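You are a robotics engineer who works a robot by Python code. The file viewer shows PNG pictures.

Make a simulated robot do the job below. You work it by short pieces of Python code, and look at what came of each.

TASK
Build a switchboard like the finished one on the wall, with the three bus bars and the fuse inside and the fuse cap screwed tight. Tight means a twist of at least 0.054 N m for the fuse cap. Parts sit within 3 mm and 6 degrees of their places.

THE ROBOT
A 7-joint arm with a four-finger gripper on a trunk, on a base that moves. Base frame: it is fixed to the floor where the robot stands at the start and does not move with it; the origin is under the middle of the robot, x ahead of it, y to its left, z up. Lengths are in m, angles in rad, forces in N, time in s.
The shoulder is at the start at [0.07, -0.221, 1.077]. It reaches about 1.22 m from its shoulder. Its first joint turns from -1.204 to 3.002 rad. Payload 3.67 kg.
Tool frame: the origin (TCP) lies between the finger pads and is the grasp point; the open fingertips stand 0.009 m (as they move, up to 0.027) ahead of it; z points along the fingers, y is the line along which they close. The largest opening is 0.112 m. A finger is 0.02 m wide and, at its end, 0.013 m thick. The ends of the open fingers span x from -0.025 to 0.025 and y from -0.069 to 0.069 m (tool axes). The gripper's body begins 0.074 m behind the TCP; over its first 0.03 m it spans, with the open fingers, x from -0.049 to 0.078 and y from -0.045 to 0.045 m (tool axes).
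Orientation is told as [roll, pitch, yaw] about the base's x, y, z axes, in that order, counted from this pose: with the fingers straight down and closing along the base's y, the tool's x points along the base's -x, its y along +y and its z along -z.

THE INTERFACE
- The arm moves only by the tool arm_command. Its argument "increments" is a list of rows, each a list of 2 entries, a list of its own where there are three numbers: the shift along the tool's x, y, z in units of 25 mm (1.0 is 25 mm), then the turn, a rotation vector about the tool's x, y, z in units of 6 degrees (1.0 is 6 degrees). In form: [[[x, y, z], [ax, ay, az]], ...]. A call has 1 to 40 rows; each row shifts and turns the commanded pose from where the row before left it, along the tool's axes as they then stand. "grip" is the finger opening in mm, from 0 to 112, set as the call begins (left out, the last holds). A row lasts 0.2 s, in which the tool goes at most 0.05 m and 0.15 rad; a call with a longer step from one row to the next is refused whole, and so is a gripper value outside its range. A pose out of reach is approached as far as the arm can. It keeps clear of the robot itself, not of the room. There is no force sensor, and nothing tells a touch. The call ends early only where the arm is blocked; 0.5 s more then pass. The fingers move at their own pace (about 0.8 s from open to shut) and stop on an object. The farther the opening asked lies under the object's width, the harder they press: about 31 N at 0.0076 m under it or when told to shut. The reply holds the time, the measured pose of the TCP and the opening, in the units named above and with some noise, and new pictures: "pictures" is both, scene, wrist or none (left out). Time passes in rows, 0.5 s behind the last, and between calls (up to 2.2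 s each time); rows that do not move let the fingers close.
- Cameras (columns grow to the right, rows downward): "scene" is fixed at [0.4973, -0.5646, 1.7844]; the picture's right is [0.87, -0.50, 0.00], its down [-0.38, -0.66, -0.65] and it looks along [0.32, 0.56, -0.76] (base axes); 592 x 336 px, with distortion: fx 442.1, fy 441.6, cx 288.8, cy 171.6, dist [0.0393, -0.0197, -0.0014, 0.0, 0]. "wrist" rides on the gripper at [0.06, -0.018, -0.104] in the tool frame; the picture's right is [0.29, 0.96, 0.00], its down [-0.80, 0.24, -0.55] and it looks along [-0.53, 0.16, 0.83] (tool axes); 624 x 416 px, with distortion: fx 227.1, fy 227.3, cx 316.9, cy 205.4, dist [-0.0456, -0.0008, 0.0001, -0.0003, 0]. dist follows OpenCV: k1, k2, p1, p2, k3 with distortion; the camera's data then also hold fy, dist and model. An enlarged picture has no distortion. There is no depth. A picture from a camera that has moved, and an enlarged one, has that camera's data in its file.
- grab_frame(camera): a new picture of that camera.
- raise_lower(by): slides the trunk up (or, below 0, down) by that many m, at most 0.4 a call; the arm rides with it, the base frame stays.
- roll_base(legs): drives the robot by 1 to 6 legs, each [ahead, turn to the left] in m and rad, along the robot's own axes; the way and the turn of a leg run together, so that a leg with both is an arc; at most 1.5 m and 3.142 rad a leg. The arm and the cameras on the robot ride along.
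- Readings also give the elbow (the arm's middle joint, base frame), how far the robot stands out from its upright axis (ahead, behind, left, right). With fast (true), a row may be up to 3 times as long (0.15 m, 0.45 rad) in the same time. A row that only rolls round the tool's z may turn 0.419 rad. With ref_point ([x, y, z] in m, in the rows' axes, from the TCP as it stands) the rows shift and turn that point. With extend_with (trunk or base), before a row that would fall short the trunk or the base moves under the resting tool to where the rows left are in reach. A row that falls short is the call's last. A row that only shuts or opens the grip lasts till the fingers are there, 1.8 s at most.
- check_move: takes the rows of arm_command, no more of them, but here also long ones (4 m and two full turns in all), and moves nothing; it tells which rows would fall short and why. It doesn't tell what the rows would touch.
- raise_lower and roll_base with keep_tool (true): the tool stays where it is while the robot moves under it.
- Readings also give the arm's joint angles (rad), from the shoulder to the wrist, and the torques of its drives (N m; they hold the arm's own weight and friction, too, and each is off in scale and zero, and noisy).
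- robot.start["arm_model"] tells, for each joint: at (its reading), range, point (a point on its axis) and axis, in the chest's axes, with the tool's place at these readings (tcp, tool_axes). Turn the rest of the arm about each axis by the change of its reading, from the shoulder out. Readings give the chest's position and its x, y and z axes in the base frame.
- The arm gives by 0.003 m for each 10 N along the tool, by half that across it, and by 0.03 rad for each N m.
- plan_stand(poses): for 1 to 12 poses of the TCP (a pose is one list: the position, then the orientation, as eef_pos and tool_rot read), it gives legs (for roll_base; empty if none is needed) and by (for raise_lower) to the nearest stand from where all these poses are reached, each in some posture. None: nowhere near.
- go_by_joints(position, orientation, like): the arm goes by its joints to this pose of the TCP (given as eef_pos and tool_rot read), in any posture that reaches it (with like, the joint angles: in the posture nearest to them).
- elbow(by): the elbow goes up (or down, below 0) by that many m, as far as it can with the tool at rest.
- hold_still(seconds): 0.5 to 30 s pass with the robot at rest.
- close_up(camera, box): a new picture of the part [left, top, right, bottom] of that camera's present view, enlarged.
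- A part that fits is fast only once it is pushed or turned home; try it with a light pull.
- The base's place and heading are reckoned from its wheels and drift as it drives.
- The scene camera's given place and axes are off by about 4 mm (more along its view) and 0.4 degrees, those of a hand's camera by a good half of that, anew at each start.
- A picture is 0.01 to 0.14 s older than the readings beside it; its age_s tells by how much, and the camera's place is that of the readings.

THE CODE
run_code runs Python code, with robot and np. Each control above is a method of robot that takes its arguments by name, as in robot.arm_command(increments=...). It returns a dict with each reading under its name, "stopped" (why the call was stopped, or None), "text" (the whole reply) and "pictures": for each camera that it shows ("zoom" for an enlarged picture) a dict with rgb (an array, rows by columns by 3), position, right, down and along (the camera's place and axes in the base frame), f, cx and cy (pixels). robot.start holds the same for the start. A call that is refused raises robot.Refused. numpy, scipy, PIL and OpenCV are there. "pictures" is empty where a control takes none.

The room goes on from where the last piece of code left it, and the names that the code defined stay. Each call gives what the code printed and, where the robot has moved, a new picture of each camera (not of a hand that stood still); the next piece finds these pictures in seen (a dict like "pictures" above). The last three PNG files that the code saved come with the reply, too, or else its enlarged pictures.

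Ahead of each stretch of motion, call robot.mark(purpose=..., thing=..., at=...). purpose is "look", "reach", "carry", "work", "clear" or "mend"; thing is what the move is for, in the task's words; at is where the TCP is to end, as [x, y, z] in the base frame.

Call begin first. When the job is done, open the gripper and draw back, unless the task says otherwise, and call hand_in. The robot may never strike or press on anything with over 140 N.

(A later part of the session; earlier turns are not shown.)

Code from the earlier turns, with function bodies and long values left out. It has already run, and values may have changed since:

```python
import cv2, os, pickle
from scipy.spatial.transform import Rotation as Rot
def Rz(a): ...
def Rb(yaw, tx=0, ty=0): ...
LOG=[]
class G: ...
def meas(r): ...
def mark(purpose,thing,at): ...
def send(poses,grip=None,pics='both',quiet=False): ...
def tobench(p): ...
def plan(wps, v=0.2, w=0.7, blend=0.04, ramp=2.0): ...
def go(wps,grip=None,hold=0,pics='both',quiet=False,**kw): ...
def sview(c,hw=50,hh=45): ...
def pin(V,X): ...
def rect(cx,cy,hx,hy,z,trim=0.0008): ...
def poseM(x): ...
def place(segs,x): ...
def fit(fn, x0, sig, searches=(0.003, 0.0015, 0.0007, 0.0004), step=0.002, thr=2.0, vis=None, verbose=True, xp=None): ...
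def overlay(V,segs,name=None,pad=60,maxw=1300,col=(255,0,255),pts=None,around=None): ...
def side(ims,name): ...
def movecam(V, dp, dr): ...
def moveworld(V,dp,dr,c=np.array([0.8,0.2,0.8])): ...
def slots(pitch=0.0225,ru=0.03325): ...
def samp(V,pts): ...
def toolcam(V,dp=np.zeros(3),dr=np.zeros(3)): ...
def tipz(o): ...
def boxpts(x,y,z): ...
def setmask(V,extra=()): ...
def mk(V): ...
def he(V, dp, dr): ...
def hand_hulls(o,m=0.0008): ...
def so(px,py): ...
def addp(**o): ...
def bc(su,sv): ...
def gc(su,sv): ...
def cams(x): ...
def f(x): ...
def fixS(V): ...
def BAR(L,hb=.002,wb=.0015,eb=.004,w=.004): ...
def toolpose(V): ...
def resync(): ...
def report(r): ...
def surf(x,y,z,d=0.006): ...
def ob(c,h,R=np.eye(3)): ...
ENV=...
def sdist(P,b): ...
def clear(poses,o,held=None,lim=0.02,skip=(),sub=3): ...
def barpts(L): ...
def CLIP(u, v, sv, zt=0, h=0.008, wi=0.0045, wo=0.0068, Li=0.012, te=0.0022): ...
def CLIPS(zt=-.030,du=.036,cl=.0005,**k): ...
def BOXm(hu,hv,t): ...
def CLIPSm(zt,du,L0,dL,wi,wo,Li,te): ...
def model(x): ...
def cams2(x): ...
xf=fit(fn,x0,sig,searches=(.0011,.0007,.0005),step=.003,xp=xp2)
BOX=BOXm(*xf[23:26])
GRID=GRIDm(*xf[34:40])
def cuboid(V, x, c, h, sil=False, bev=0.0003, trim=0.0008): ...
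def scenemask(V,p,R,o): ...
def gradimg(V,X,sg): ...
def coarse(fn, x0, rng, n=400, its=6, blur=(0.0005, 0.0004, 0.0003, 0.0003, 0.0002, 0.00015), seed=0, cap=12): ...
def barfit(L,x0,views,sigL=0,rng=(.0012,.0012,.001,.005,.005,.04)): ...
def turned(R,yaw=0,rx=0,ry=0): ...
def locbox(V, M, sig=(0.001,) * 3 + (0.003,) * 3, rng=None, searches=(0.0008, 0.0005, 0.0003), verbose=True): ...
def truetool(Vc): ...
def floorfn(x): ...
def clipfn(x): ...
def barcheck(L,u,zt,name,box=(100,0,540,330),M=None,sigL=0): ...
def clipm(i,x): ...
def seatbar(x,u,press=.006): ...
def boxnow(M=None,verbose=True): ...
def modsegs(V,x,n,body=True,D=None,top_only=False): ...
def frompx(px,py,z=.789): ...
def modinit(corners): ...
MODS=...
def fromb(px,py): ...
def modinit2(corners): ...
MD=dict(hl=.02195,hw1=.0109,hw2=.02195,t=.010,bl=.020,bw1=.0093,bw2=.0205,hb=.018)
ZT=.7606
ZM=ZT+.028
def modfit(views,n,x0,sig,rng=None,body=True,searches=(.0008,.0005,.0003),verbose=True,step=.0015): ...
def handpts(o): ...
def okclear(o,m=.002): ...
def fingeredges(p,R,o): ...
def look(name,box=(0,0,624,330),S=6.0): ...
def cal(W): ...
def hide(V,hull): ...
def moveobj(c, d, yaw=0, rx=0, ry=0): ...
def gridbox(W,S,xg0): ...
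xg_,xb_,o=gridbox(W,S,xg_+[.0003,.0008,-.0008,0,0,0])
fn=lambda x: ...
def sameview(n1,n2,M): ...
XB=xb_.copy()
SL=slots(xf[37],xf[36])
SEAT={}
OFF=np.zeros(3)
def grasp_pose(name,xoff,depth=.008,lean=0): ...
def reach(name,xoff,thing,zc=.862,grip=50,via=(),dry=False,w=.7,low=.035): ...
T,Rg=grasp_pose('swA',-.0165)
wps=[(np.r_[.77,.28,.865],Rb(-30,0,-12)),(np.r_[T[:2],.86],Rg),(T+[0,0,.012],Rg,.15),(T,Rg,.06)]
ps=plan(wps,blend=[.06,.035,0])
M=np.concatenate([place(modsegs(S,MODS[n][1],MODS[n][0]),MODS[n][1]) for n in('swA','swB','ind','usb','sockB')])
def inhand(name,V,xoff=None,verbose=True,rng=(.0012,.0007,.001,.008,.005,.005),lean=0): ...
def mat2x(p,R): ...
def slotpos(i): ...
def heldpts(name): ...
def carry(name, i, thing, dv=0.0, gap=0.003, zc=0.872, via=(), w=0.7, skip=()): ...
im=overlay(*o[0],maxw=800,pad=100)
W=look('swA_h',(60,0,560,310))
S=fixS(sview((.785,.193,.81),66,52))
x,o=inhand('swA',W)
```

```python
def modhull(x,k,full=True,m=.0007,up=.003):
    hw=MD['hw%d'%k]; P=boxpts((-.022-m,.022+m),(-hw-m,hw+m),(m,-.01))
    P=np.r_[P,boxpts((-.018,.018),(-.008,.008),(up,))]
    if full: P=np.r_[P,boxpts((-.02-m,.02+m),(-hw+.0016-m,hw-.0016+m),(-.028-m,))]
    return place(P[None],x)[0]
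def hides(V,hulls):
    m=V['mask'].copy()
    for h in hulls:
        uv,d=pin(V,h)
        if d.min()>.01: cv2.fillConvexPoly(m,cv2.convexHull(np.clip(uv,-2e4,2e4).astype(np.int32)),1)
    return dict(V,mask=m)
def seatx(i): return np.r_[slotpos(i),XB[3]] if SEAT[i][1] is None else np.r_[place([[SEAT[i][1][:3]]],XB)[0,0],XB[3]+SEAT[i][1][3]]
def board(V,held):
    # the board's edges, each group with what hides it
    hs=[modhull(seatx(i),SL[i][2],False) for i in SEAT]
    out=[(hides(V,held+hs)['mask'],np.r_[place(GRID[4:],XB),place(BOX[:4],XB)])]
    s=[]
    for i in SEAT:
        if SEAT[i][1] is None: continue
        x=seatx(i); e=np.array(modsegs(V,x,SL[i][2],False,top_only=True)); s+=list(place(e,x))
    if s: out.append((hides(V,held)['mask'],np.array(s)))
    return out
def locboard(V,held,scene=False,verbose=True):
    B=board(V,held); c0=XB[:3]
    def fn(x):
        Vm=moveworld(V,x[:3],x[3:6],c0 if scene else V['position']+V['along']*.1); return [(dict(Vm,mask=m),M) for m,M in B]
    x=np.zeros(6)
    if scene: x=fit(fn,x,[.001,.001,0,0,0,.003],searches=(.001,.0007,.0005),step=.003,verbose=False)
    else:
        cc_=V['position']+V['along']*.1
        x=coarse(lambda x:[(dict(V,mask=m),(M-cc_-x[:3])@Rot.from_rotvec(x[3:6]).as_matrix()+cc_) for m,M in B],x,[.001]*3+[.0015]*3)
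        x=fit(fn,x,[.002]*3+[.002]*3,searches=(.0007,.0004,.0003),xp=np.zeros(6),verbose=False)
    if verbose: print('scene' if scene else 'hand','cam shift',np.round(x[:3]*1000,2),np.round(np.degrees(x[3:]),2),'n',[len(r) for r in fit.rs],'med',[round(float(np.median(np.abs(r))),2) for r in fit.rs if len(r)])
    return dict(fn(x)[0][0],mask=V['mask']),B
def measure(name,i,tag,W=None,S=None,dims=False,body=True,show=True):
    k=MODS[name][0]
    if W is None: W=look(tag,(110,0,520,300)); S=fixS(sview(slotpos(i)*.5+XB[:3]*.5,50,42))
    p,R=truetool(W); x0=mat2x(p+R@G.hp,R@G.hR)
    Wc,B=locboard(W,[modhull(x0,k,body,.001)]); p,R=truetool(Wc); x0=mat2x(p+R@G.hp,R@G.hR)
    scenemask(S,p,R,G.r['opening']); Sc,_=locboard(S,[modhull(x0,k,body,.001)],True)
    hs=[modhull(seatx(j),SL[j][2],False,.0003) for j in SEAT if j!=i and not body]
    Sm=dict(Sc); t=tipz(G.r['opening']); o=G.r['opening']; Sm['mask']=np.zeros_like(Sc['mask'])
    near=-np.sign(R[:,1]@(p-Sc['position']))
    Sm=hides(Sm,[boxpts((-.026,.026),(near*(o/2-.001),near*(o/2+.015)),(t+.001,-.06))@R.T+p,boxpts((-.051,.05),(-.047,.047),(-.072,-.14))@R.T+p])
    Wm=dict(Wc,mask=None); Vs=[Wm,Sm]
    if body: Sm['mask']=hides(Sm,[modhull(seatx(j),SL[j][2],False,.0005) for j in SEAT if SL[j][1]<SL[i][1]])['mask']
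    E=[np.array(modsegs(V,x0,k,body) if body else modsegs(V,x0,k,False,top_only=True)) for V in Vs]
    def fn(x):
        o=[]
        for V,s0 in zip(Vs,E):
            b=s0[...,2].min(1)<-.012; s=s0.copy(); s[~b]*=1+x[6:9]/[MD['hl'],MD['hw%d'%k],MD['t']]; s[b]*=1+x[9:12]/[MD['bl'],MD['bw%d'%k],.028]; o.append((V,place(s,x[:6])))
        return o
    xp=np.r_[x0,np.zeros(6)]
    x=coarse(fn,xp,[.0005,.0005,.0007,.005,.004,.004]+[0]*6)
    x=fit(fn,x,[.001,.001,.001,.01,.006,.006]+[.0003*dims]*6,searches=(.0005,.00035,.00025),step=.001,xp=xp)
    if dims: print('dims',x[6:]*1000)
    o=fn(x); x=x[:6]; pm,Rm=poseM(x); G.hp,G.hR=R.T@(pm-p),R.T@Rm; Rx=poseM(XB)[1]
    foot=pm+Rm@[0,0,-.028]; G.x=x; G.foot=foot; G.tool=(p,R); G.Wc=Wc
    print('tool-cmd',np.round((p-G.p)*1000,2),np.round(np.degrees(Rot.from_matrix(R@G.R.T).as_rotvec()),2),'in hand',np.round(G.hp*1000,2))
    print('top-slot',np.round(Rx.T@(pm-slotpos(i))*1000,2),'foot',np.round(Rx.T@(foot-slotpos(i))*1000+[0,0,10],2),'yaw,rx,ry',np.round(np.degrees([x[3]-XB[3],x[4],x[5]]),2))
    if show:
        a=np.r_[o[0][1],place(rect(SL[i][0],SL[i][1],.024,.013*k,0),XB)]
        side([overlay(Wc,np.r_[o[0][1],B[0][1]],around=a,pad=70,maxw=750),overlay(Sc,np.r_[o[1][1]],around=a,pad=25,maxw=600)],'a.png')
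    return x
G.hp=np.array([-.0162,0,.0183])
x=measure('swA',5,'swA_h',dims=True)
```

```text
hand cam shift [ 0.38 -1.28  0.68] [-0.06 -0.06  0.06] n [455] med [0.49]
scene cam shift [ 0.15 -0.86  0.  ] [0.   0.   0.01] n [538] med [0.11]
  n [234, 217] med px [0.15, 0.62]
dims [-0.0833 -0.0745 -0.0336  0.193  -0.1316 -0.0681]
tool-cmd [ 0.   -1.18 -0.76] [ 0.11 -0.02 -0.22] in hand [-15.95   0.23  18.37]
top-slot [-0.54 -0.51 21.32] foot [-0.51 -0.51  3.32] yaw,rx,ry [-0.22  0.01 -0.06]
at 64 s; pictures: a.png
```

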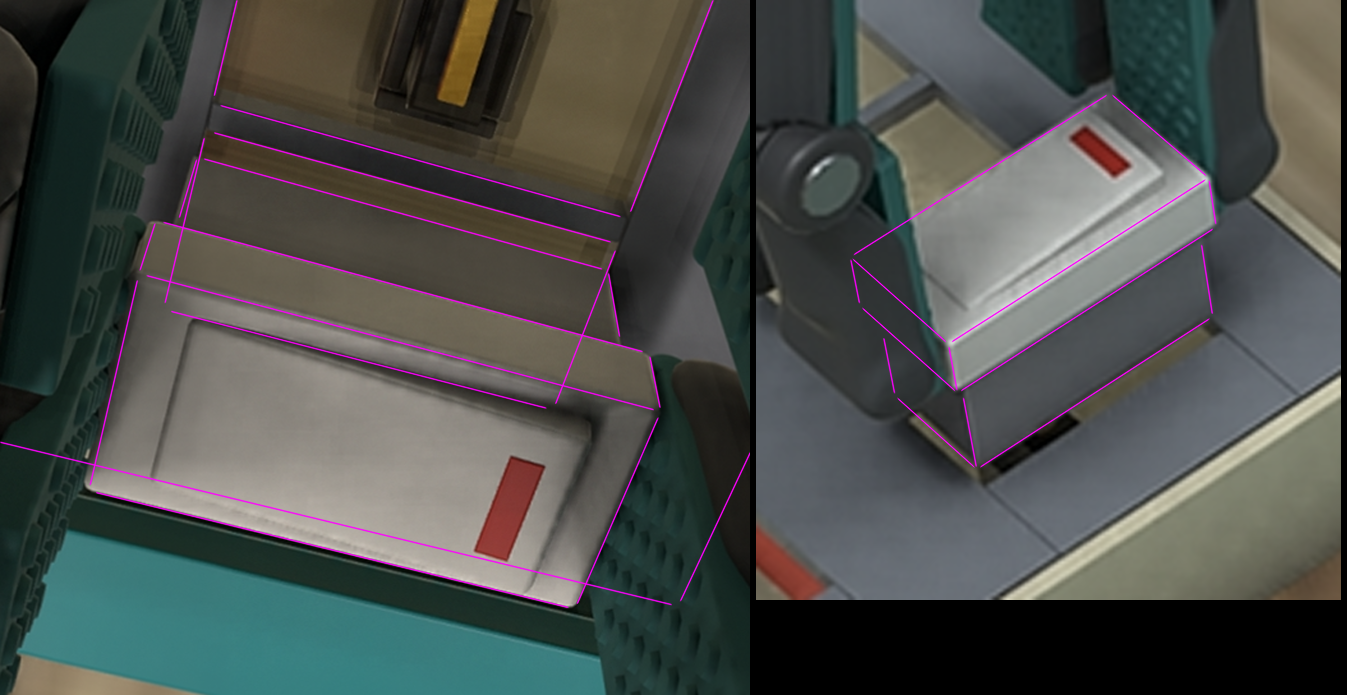

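```python
def zerr(r):
    z=[meas(r)[0][2]]
    if 'wrist' in r['pictures']: z.append(toolpose(tobench(r['pictures']['wrist']))[0][2])
    return np.mean(z)-G.p[2]
def insert(i,thing,press=.007,bias=(0,0),gain=1.0,pull=.0015):
    x=G.x; d=np.r_[(slotpos(i)-G.foot)[:2]*gain+bias,0]; gap=G.foot[2]-XB[2]
    pn,Rn=moveobj(G.foot,d,XB[3]-x[3]); z0=G.tool[0][2]-G.p[2]; zs=pn[2]-gap-.018
    mark('work',thing,np.r_[pn[:2],zs])
    dz=[min(gap-.0015,.002),gap-.0008,gap+.002,gap+.004]
    r=send([(pn-[0,0,z],Rn) for z in dz],pics='wrist',quiet=True); e=zerr(r)-z0
    print('entry: lag %.1f mm'%(e*1000),np.round(r['joint torques'],1))
    if e>.0022: print('NOT IN'); return False
    r=send([(np.r_[pn[:2],z],Rn) for z in(G.p[2]-.006,zs+.001,zs-press*.6,zs-press)],pics='wrist',quiet=True); e=zerr(r)-z0
    print('press: lag %.1f mm'%(e*1000),np.round(r['joint torques'],1)); G.zs=G.p[2]+e
    if e>press+.002: print('NOT HOME'); return False
    G.zs=zs; G.z0=z0
    r=send([(np.r_[pn[:2],z],Rn) for z in(zs-press*.4,zs+pull)],quiet=True); print('pull: lag %.1f mm'%((zerr(r)-z0)*1000),np.round(r['joint torques'],1))
    return True
ok=insert(5,'switch',bias=(.0001,0))
if ok: x=measure('swA',5,'swA_in',body=False)
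else: x=measure('swA',5,'swA_in')
```

```text
entry: lag 0.2 mm [38.  -7.8  2.5 -7.8  0.2  0.2 -0. ]
press: lag 6.8 mm [28.4 -6.4  1.4 -4.9  0.2  0.3 -0. ]
pull: lag 0.5 mm [37.9 -7.2  3.1 -7.3  0.2  0.2 -0.1]
hand cam shift [ 0.27 -0.47  0.59] [-0.15 -0.13  0.04] n [441] med [0.55]
scene cam shift [ 0.24 -1.03  0.  ] [0.   0.   0.02] n [518] med [0.11]
  n [117, 92] med px [0.19, 0.31]
tool-cmd [ 0.11 -1.11 -0.34] [ 0.12 -0.09  0.1 ] in hand [-16.17   0.28  18.81]
top-slot [ 0.33 -0.14  1.48] foot [  0.41  -0.03 -16.51] yaw,rx,ry [ 0.38  0.22 -0.17]
at 66 s; pictures: scene, wrist, a.png
```

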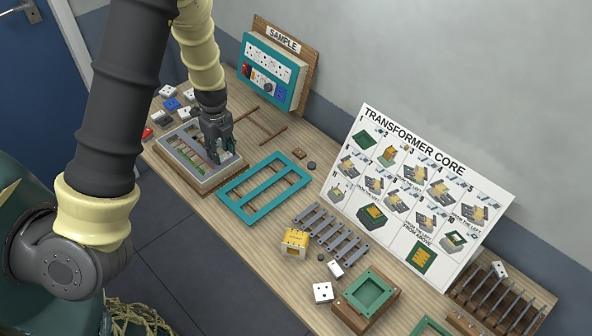

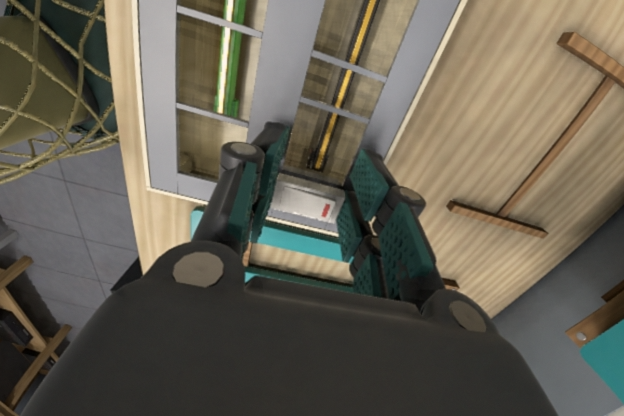

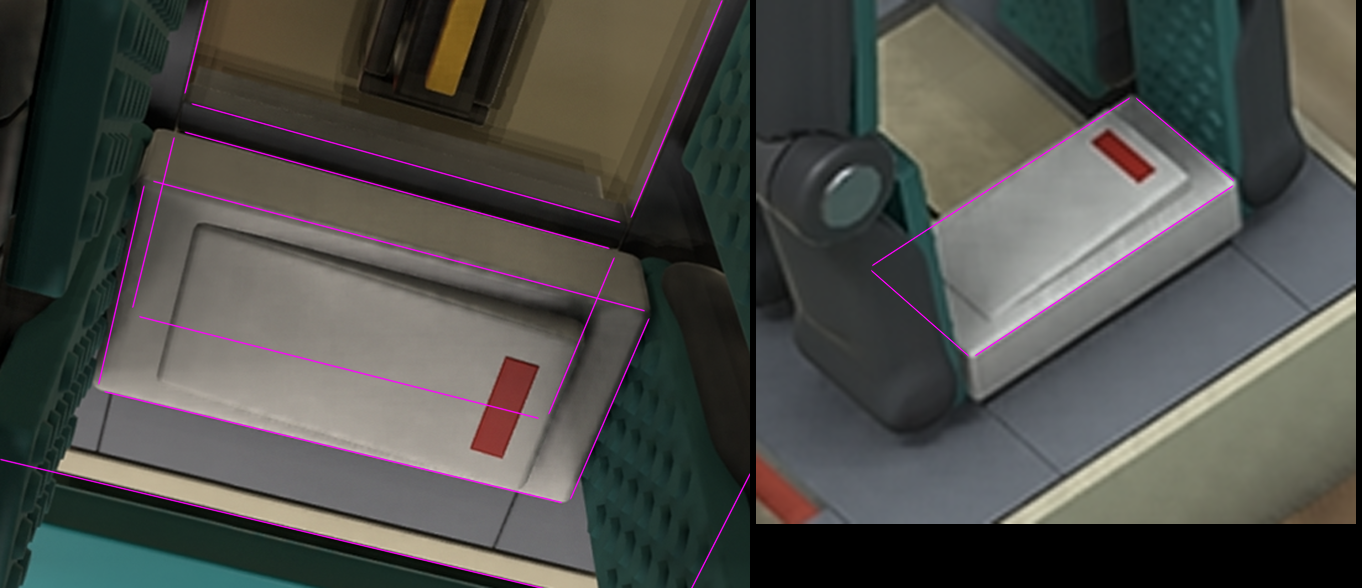

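```python
r=send([(np.r_[G.p[:2],G.zs-z],G.R) for z in(.002,.007,.011,.011)])
x=measure('swA',5,'swA_press',body=False)
S=fixS(sview(slotpos(5),22,20)); a=cv2.resize(S['rgb'],None,fx=2.5,fy=2.5,interpolation=cv2.INTER_CUBIC)
side([cv2.imread('a.png')[...,::-1],a],'b.png')
```

```text
t 67.2 stop None p [816.6 119.5 832.3] err [0.6 0.  9.7] rot err [-0.3  -0.41 -0.08] open 44.4
  q [ 2.56  0.18  0.01  2.2  -0.43 -0.39  2.44] tau [24.07 -4.98  1.33 -2.83  0.25  0.7  -0.03] chest z 1.0764
  by cam: err [ 0.46  0.11 10.45] rot [-0.09 -0.38 -0.09]
hand cam shift [ 0.36 -0.5   0.01] [-0.16 -0.07  0.11] n [452] med [0.5]
scene cam shift [ 0.24 -1.    0.  ] [0.   0.   0.02] n [516] med [0.14]
  n [115, 92] med px [0.2, 0.19]
tool-cmd [ 0.06 -1.04 10.48] [-0.25 -0.45  0.02] in hand [-16.17   0.28  18.77]
top-slot [ 0.37 -0.2  -0.06] foot [  0.63  -0.21 -18.05] yaw,rx,ry [ 0.27 -0.02 -0.53]
at 67 s; pictures: scene, wrist, a.png
```

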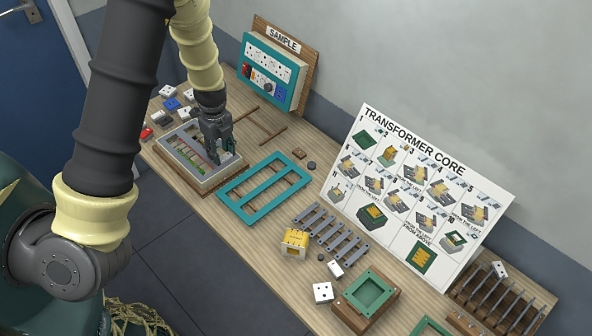

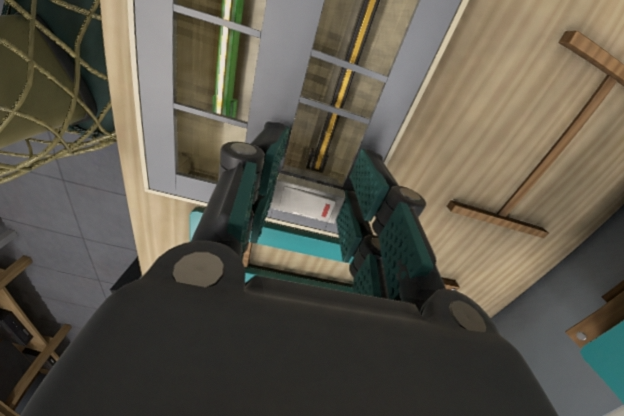

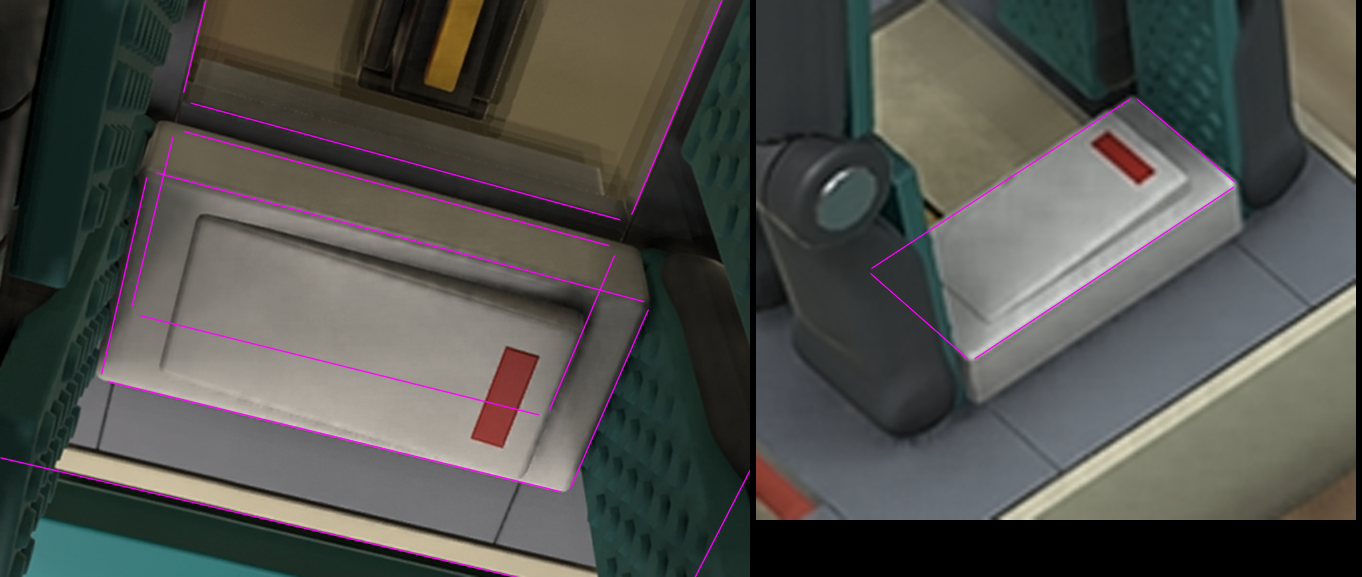

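```python
r=send([(np.r_[G.p[:2],G.zs-z],G.R) for z in(.005,-.0012)])
x=measure('swA',5,'swA_pull',body=False)
```

```text
t 68.2 stop None p [817.5 119.9 833.7] err [ 1.5  0.4 -1.1] rot err [ 0.1  -0.06  0.03] open 44.4
  q [ 2.57  0.19  0.02  2.21 -0.42 -0.39  2.44] tau [38.76 -7.51  2.35 -8.4   0.25 -0.01 -0.03] chest z 1.0761
  by cam: err [ 0.2   0.77 -1.94] rot [ 0.17 -0.    0.09]
hand cam shift [ 0.94 -1.21  1.07] [-0.11 -0.1  -0.01] n [445] med [0.5]
scene cam shift [ 0.22 -1.05  0.  ] [0.   0.   0.01] n [518] med [0.11]
  n [118, 92] med px [0.19, 0.21]
tool-cmd [ 0.37 -1.08 -0.85] [ 0.06 -0.1   0.07] in hand [-16.14   0.29  18.74]
top-slot [ 0.59 -0.1   0.75] foot [  0.68   0.07 -17.25] yaw,rx,ry [ 0.32  0.35 -0.19]
at 68 s; pictures: scene, wrist, a.png
```

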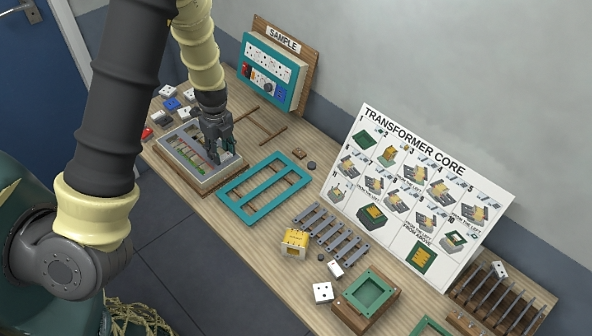

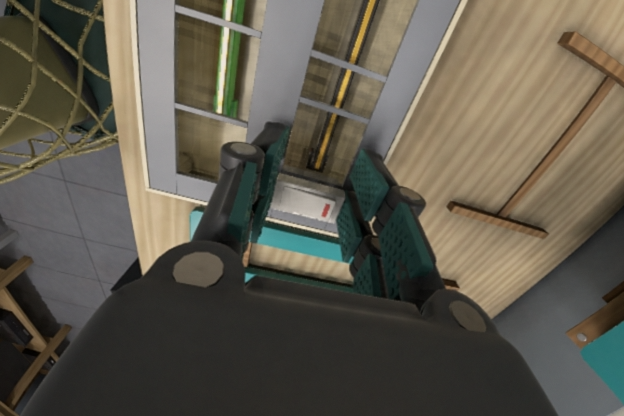

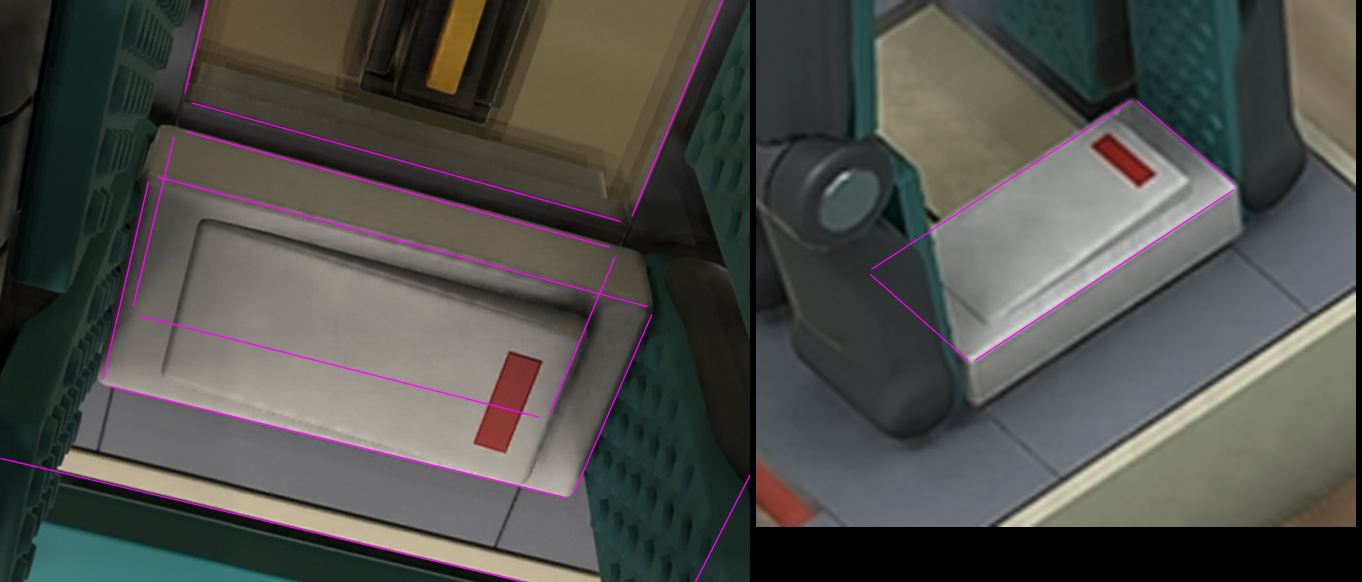

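```python
p,R=G.tool; S=scenemask(fixS(sview(slotpos(5),30,25)),p,R,.0444); S2_=scenemask(fixS(sview(slotpos(5)*.5+XB[:3]*.5,50,42)),p,R,.0444); Sc,_=locboard(S2_,[modhull(G.x,1,False)],True)
F=fingeredges(p,R,.0444); M=place(modsegs(Sc,G.x,1,False),G.x)
def big(V,segs,around,k=8,pad=10):
    uv=pin(V,np.array(around).reshape(-1,3))[0]; x0,y0=(uv.min(0)-pad).astype(int); x1,y1=(uv.max(0)+pad).astype(int); x0=max(x0,0);y0=max(y0,0)
    im=cv2.resize(V['rgb'][y0:y1,x0:x1],None,fx=k,fy=k,interpolation=cv2.INTER_CUBIC); im=(255*(im/255.)**.7).astype(np.uint8)
    if segs is not None:
        for a,b in ((pin(V,np.array(segs).reshape(-1,3))[0]-[x0,y0]+.5)*k-.5).reshape(-1,2,2): cv2.line(im,tuple((a*16).astype(int).tolist()),tuple((b*16).astype(int).tolist()),(255,0,255),1,cv2.LINE_AA,4)
    return im
print('tip above grid',(p+R@[0,0,tipz(.0444)])[2]-XB[2])
a=np.r_[M,F[4:8],F[12:16]]
side([big(Sc,np.r_[F,M],a,6),big(Sc,None,a,6)],'a.png')
```

```text
scene cam shift [ 0.22 -1.05  0.  ] [0.   0.   0.01] n [518] med [0.11]
tip above grid 0.0029823385183108675
at 68 s; pictures: a.png
```

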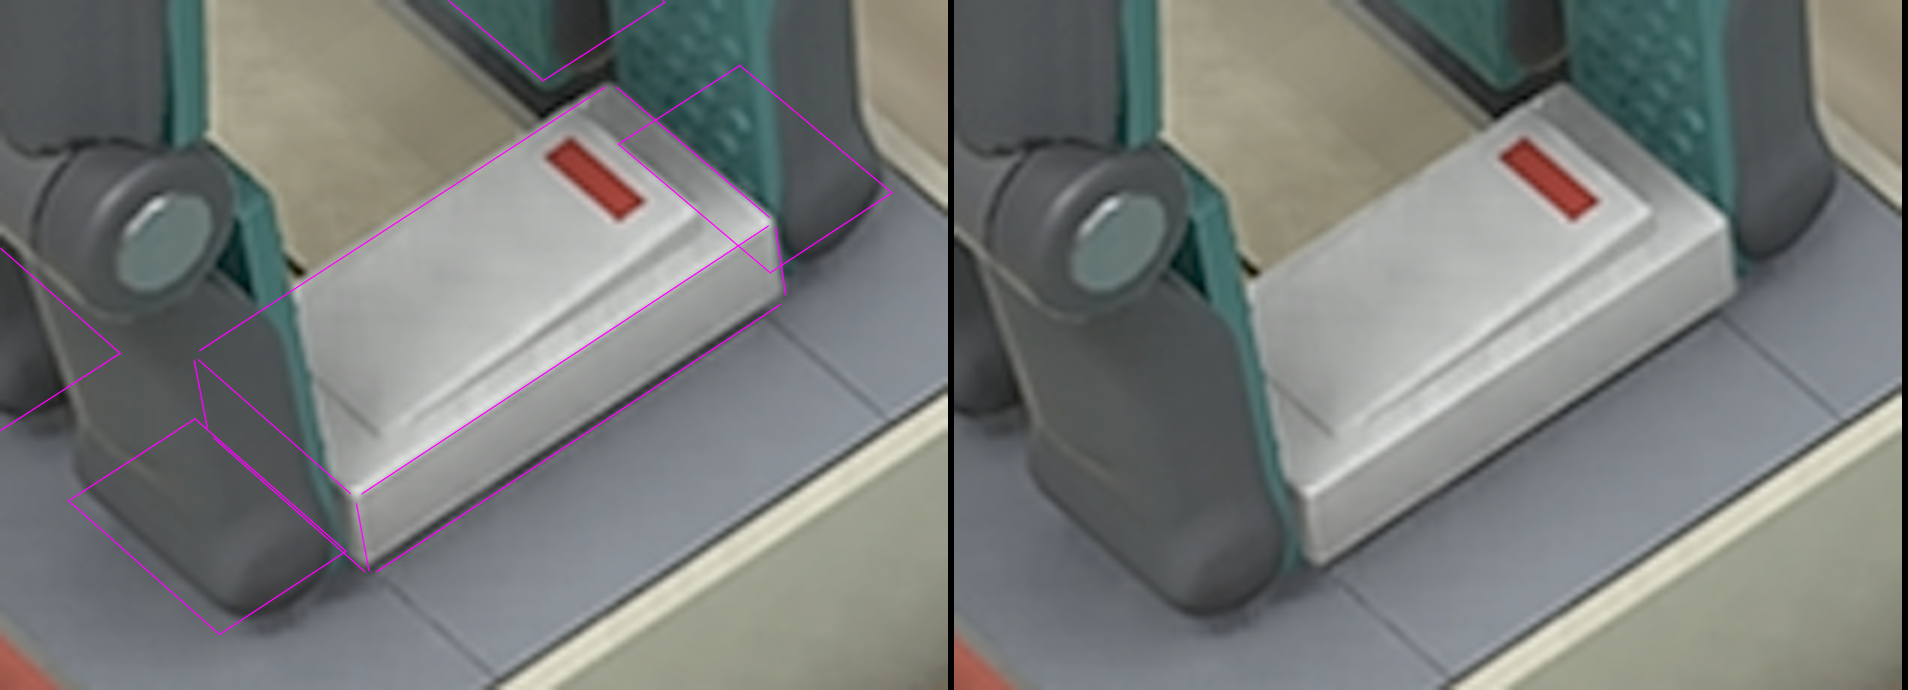

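```python
mark('mend','switch',np.r_[G.p[:2],G.zs+.002])
send([(np.r_[G.p[:2],G.zs+.0005],G.R),(np.r_[G.p[:2],G.zs+.0005],G.R),(np.r_[G.p[:2],G.zs+.0028],G.R)],grip=49,pics='none',quiet=True)
send([(G.p,G.R)],grip=0,quiet=True); G.hp=G.hp+[0,0,.0028]
x=measure('swA',5,'swA_re',body=False,show=False); z1=G.p[2]
r=send([(np.r_[G.p[:2],z1-z],G.R) for z in(.004,.008)])
x=measure('swA',5,'swA_press2',body=False,show=False)
r=send([(np.r_[G.p[:2],z1-z],G.R) for z in(.003,-.0015)])
x=measure('swA',5,'swA_pull2',body=False)
```

```text
hand cam shift [0.01 0.48 0.53] [-0.09 -0.09  0.12] n [435] med [0.53]
scene cam shift [ 0.37 -0.89  0.  ] [0.   0.   0.02] n [521] med [0.11]
  n [117, 92] med px [0.16, 0.23]
tool-cmd [ 0.22 -0.46 -0.63] [0.14 0.15 0.06] in hand [-16.94   0.29  21.67]
top-slot [ 0.33 -0.23 -0.38] foot [  0.36   0.02 -18.37] yaw,rx,ry [-0.03  0.52 -0.06]
t 71.6 stop None p [817.2 120.5 835.7] err [1.2 1.  7.3] rot err [0.16 0.22 0.03] open 44.5
  q [ 2.57  0.19  0.02  2.2  -0.42 -0.4   2.43] tau [28.25 -7.23  0.99 -5.2   0.3   0.47 -0.1 ] chest z 1.0763
  by cam: err [ 0.96 -0.27  6.74] rot [ 0.13  0.22 -0.05]
hand cam shift [-0.    0.52  0.55] [-0.12 -0.12  0.11] n [451] med [0.56]
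scene cam shift [ 0.36 -0.86  0.  ] [0.   0.   0.03] n [519] med [0.14]
  n [119, 92] med px [0.3, 0.21]
tool-cmd [ 0.21 -0.38  7.31] [0.01 0.11 0.06] in hand [-16.98   0.27  21.69]
top-slot [ 0.32 -0.25 -0.43] foot [  0.39   0.02 -18.43] yaw,rx,ry [-0.09  0.56 -0.14]
t 72.5 stop None p [816.8 120.6 837. ] err [ 0.8  1.1 -0.9] rot err [-0.18  0.05 -0.02] open 44.5
  q [ 2.57  0.18  0.02  2.2  -0.41 -0.4   2.43] tau [40.3  -6.44  2.76 -8.46  0.34  0.15 -0.17] chest z 1.0765
  by cam: err [ 1.36  0.01 -2.  ] rot [-0.12  0.21  0.14]
hand cam shift [-0.16 -0.05  0.24] [ 0.13 -0.05 -0.07] n [454] med [0.69]
scene cam shift [-0.33 -1.57  0.  ] [ 0.    0.   -0.09] n [512] med [0.34]
  n [116, 92] med px [0.3, 0.17]
tool-cmd [ 0.26 -0.42 -1.95] [0.08 0.13 0.08] in hand [-16.77   0.29  21.36]
top-slot [ 0.38 -0.05  0.13] foot [  0.46   0.34 -17.87] yaw,rx,ry [-0.08  0.8  -0.15]
at 73 s; pictures: scene, wrist, a.png
```

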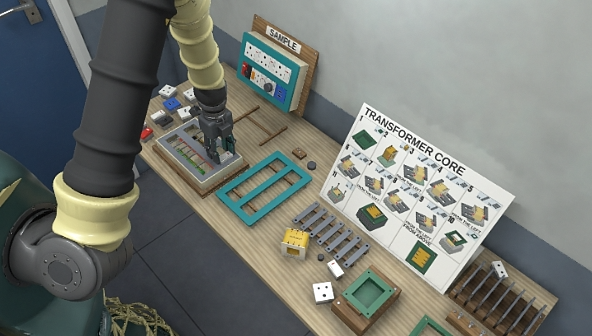

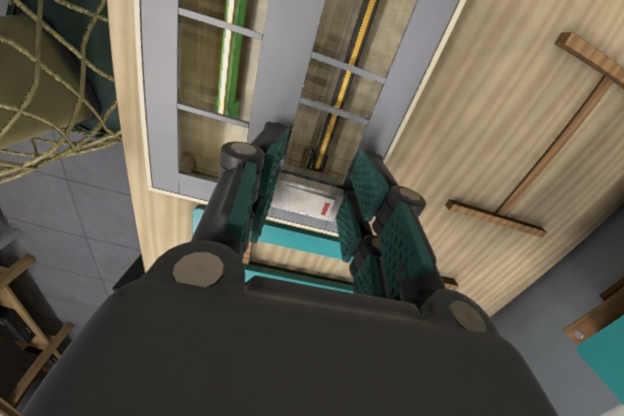

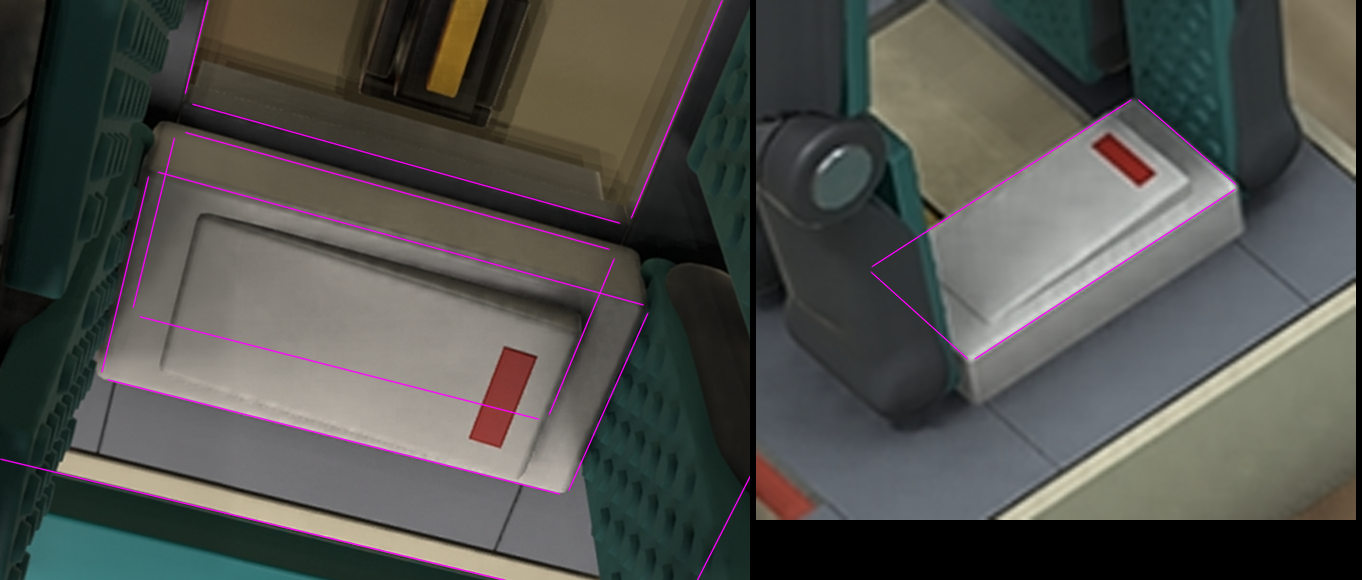

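```python
def seated(i,name,off=None):
    if off is None: off=np.r_[poseM(XB)[1].T@(G.x[:3]-slotpos(i)),G.x[3]-XB[3]]
    SEAT[i]=(name,np.r_[SL[i][0]+off[0],SL[i][1]+off[1],.0096,off[3]]); k=SL[i][2]
    ENV['seat%d'%i]=ob(slotpos(i)+[0,0,-.0054],(.022,.011*k,.005),Rz(XB[3]))
seated(5,'swA',[.0003,-.00024,0,0])
_hp=handpts
def handpts(o):
    P=_hp(o); P[P[:,2]>tipz(o)-.001,2]+=.0018; return P
DEPTH=.0058
def grasp_pose(name,xoff,depth=DEPTH,lean=0):
    k,x=MODS[name]; Rg=Rb(np.degrees(x[3])-90,0,lean)
    return x[:3]+[0,0,-depth]-Rg@[xoff,0,tipz(.044)],Rg
def updbox():
    global XB
    S=scenemask(fixS(sview(XB[:3],62,50)),G.p,G.R,G.r['opening']); Sc,_=locboard(S,[],True)
    B=board(S,[]); c0=XB.copy()
    def fn(x): return [(dict(S,mask=m),(M-c0[:3])@Rz(x[2]).T+c0[:3]+[x[0],x[1],0]) for m,M in B]
    x=fit(fn,np.zeros(3),[.001,.001,.003],searches=(.0012,.0008,.0005),step=.003,verbose=False)
    XB=XB+[x[0],x[1],0,x[2]]; print('box now',np.round(XB*1000,2)); return S
def letgo(thing,dz=-.0015,grip=50):
    mark('clear',thing,G.p+[0,0,.025]); send([(G.p+[0,0,dz],G.R)],grip=grip,pics='none',quiet=True)
def grip_look(name,xoff):
    W=look(name+'_g',(200,60,450,290)); k=MODS[name][0]; p,R=truetool(W)
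    G.hp=np.array([xoff,.0003,tipz(.044)-DEPTH]); G.hR=Rb(-90).T; x0=mat2x(p+R@G.hp,R@G.hR)
    x,o=modfit([dict(W,mask=None)],k,x0,[.002,.0005,.001,.02,.01,.01],rng=(.0012,.0003,.0007,.008,.004,.004),searches=(.0005,.0003),verbose=False)
    pm,Rm=poseM(x); G.hp,G.hR=R.T@(pm-p),R.T@Rm
    print('in hand',np.round(G.hp*1000,2),np.round(np.degrees(Rot.from_matrix(Rb(-90)@G.hR).as_rotvec()),2)); return overlay(*o[0],maxw=450,pad=40)
def fetch(name,i,xoff,thing,via=(),via2=(),zc=.86,**kw):
    reach(name,xoff,thing,zc=zc,via=via); im=grip_look(name,xoff); updbox()
    carry(name,i,thing,via=via2,**kw); x=measure(name,i,name+'_h'); side([cv2.imread('a.png')[...,::-1],im],'b.png'); os.remove('a.png')
OFF=np.array([.0001,-.0003,-.0007])
letgo('switch')
fetch('sockA',4,-.0055,'socket',dv=.0005)
```

```text
clearance {'hand:box': (6.8, 0), 'hand:seat5': (2.7, 0), 'hand:sockA': (3.0, 12)} of 14
t 77.3 stop None p [932.6 442.4 808.2] err [ 1.4 -1.1 -1.2] rot err [ 0.11 -0.06 -0.26] open 49.1
  q [ 2.18 -0.06  0.26  1.43 -0.26 -0.78  2.54] tau [ 56.53   3.74   2.48 -13.55   0.2    0.05  -0.1 ] chest z 1.0760
t 78.2 stop None p [932.  443.5 808.7] err [ 0.8 -0.  -0.7] rot err [ 0.11 -0.06 -0.26] open 44.4
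  q [ 2.18 -0.06  0.26  1.43 -0.26 -0.78  2.54] tau [ 57.03   3.54   3.12 -12.71   0.17   0.14  -0.06] chest z 1.0760
  by cam: err [ 1.61 -0.13 -0.79] rot [ 0.17 -0.09 -0.28]
in hand [-4.11 -0.13 20.61] [ 0.18 -0.43  0.57]
scene cam shift [-0.19 -0.49  0.  ] [0.   0.   0.05] n [766, 40] med [0.13, 0.37]
box now [783.83 192.89 804.37  -5.95]
clearance {'held:table': (3.8, 0), 'held:seat5': (3.5, 12), 'held:box': (3.7, 13)} of 14
t 81.3 stop None p [816.5 140.6 856. ] err [-0.1 -1.  -0.7] rot err [0.07 0.14 0.09] open 44.4
  q [ 2.6   0.17  0.05  2.18 -0.4  -0.46  2.47] tau [38.15 -6.79  2.68 -8.08  0.14  0.21 -0.13] chest z 1.0768
  by cam: err [-0.12 -1.02  0.07] rot [0.17 0.14 0.07]
hand cam shift [0.75 0.49 0.4 ] [-0.15 -0.09  0.09] n [485, 25] med [0.57, 0.18]
scene cam shift [ 0.07 -0.02  0.  ] [ 0.    0.   -0.01] n [529, 25] med [0.13, 0.16]
  n [264, 187] med px [0.34, 0.47]
tool-cmd [-0.13 -1.18  0.5 ] [0.02 0.05 0.16] in hand [-3.92  0.31 20.81]
top-slot [ 0.2  -0.18 21.99] foot [ 0.17 -0.46  3.99] yaw,rx,ry [-0.13 -0.56  0.06]
at 81 s; pictures: scene, wrist, b.png
```

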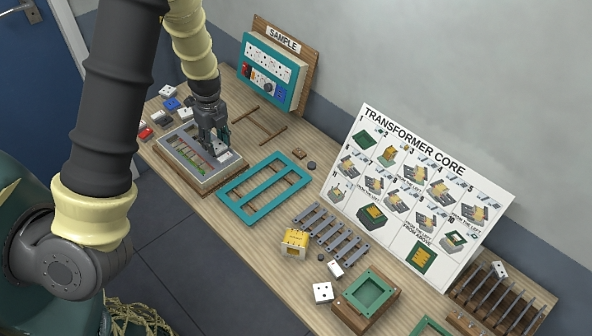

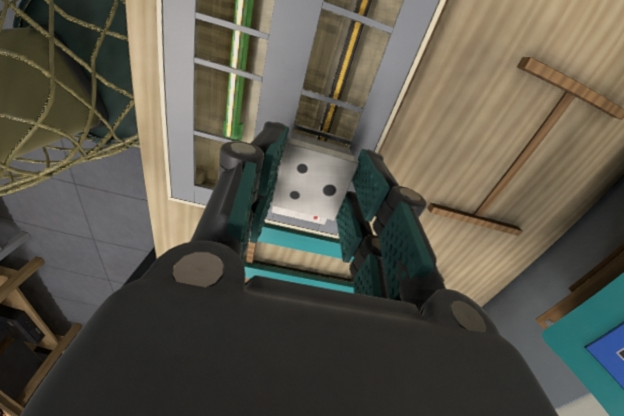

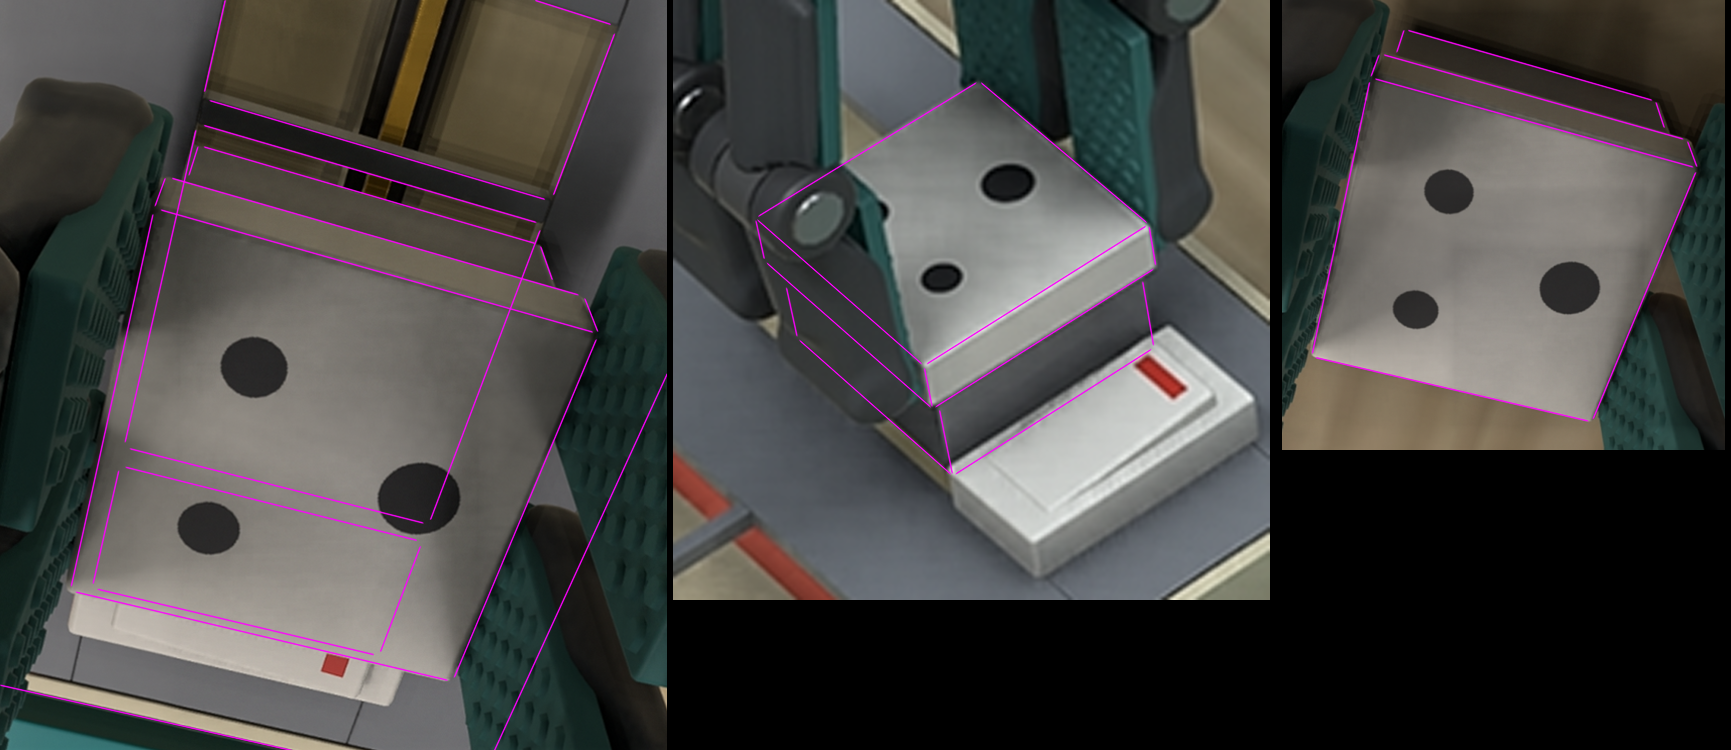

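```python
def seat(name,i,thing,bias=(0,0),press=.0075,pull=.001):
    hp=G.hp.copy(); ok=insert(i,thing,bias=bias,press=press,pull=pull)
    x=measure(name,i,name+'_in',body=not ok)
    p,R=G.tool; z=(p+R@hp-slotpos(i))[2]; print('height over seat by the hand: %.2f mm'%(z*1000+.4))
    if ok: seated(i,name)
    return ok
seat('sockA',4,'socket',bias=(0,-.0001))
```

```text
entry: lag -1.1 mm [39.6 -5.9  2.6 -8.3  0.2  0.1 -0.1]
press: lag 6.6 mm [27.4 -5.8  2.7 -4.8  0.5  0.8 -0.2]
pull: lag -1.8 mm [41.7 -6.1  3.2 -8.   0.4 -0.  -0.1]
hand cam shift [-0.78 -0.11  0.99] [-0.09 -0.07  0.04] n [453, 41] med [0.58, 0.32]
scene cam shift [ 0.05 -0.75  0.  ] [0. 0. 0.] n [515, 22] med [0.13, 0.15]
  n [167, 100] med px [0.18, 0.67]
tool-cmd [ 0.01 -1.29 -0.81] [ 0.09 -0.37  0.06] in hand [-3.83 -0.29 20.35]
top-slot [-0.29  0.18  0.15] foot [ -0.02  -0.1  -17.85] yaw,rx,ry [ 0.   -0.56 -0.54]
height over seat by the hand: 0.09 mm
at 84 s; pictures: scene, wrist, a.png
```

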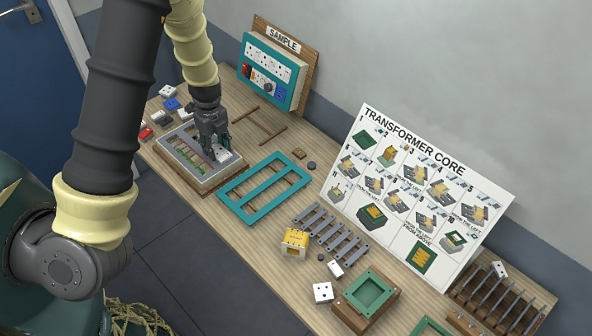

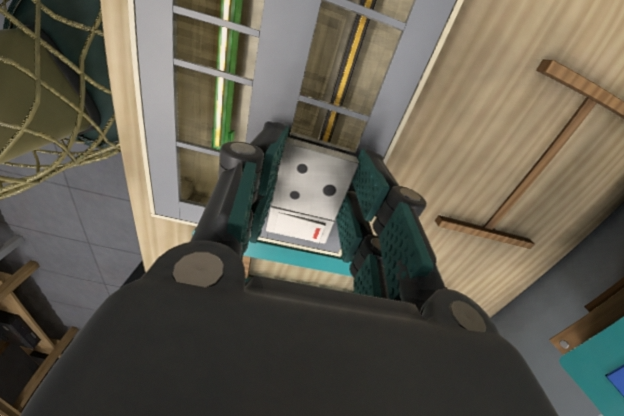

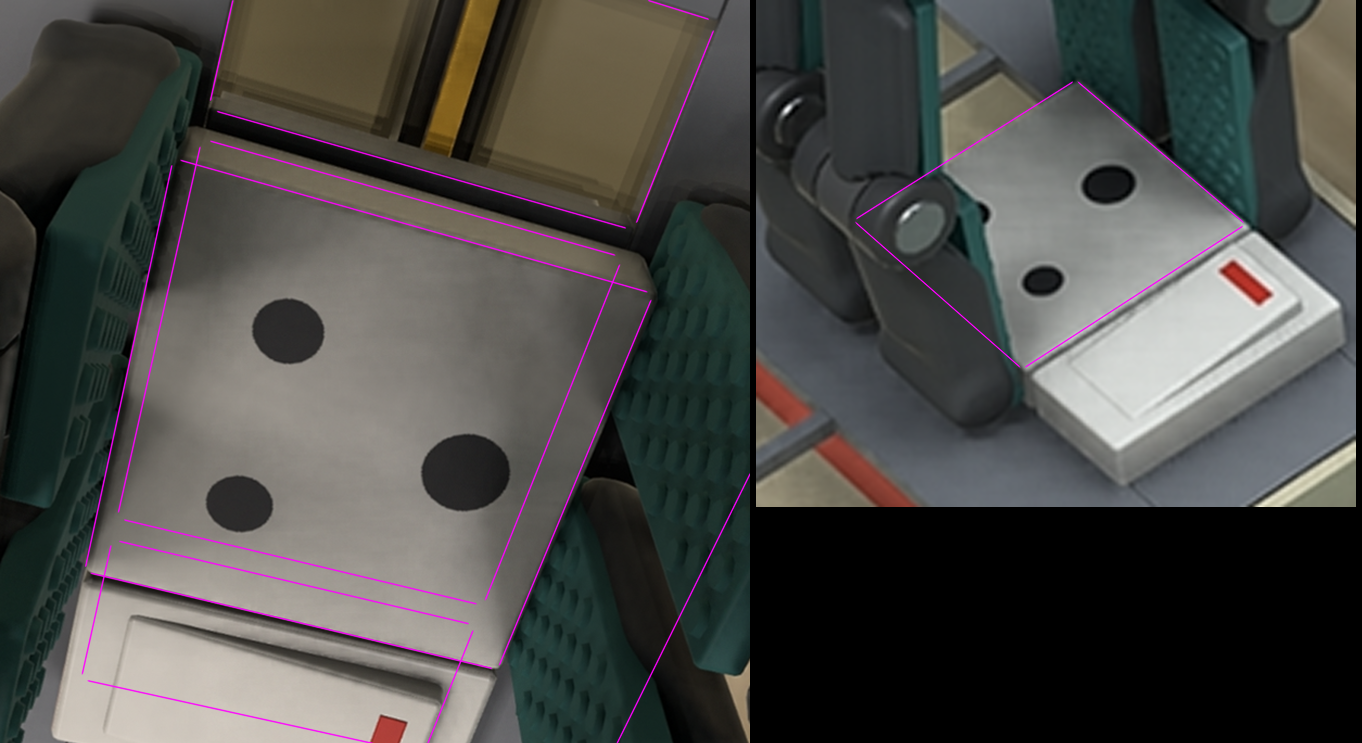

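```python
G.p=G.p+[.0001,-.0009,-.0003]; OFF=np.zeros(3)
letgo('socket',dz=-.0012,grip=49)
_reach=reach
def fetch(name,i,xoff,thing,via=(),via2=(),zc=.86,grip=49,**kw):
    reach(name,xoff,thing,zc=zc,via=via,grip=grip); im=grip_look(name,xoff); updbox()
    carry(name,i,thing,via=via2,**kw); x=measure(name,i,name+'_h'); side([cv2.imread('a.png')[...,::-1],im],'b.png'); os.remove('a.png')
fetch('swB',3,-.0162,'switch',dv=.0003)
```

```text
clearance {'hand:box': (4.5, 0), 'hand:seat5': (3.3, 0), 'hand:seat4': (2.2, 0), 'hand:usb': (3.6, 11), 'hand:swB': (2.5, 11)} of 13
t 87.8 stop None p [787.2 444.4 809.2] err [ 0.7  2.7 -0.2] rot err [ 0.    0.   -0.13] open 48.9
  q [ 2.33 -0.17  0.34  1.72 -0.23 -0.62  2.67] tau [ 50.39   8.51   2.64 -11.46   0.16   0.14  -0.11] chest z 1.0765
t 88.7 stop None p [787.2 444.  809.4] err [ 0.6  2.3 -0. ] rot err [ 0.11  0.   -0.13] open 44.3
  q [ 2.33 -0.17  0.34  1.72 -0.23 -0.62  2.67] tau [ 49.18   7.53   1.74 -10.75   0.11   0.12  -0.06] chest z 1.0765
  by cam: err [ 1.37  2.01 -1.18] rot [ 0.1   0.12 -0.06]
in hand [-17.39   0.32  21.45] [-0.25 -0.34 -0.06]
scene cam shift [-0.04 -0.73  0.  ] [0.   0.   0.01] n [714, 96] med [0.15, 0.28]
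box now [783.86 193.61 804.37  -6.1 ]
clearance {'hand:usb': (6.1, 0), 'held:table': (3.1, 0), 'held:seat4': (3.4, 10), 'held:box': (3.0, 11)} of 12
t 91.4 stop None p [816.2 189.4 856.5] err [-0.3  0.8 -0.4] rot err [-0.25 -0.11  0.04] open 44.3
  q [ 2.56  0.12  0.12  2.12 -0.37 -0.48  2.5 ] tau [40.78 -3.91  1.79 -8.79  0.17  0.17  0.01] chest z 1.0766
  by cam: err [-0.55  0.21 -0.73] rot [-0.21 -0.05  0.03]
hand cam shift [0.23 0.8  1.13] [-0.17 -0.02  0.05] n [568, 82] med [0.42, 0.7]
scene cam shift [0.09 0.02 0.  ] [ 0.    0.   -0.01] n [524, 81] med [0.14, 0.14]
  n [209, 192] med px [0.29, 0.56]
tool-cmd [-1.11  0.36  0.43] [-0.38 -0.07  0.08] in hand [-17.23   0.34  21.07]
top-slot [-1.03  0.68 21.92] foot [-1.    0.41  3.92] yaw,rx,ry [ 0.14 -0.55 -0.07]
at 91 s; pictures: scene, wrist, b.png
```

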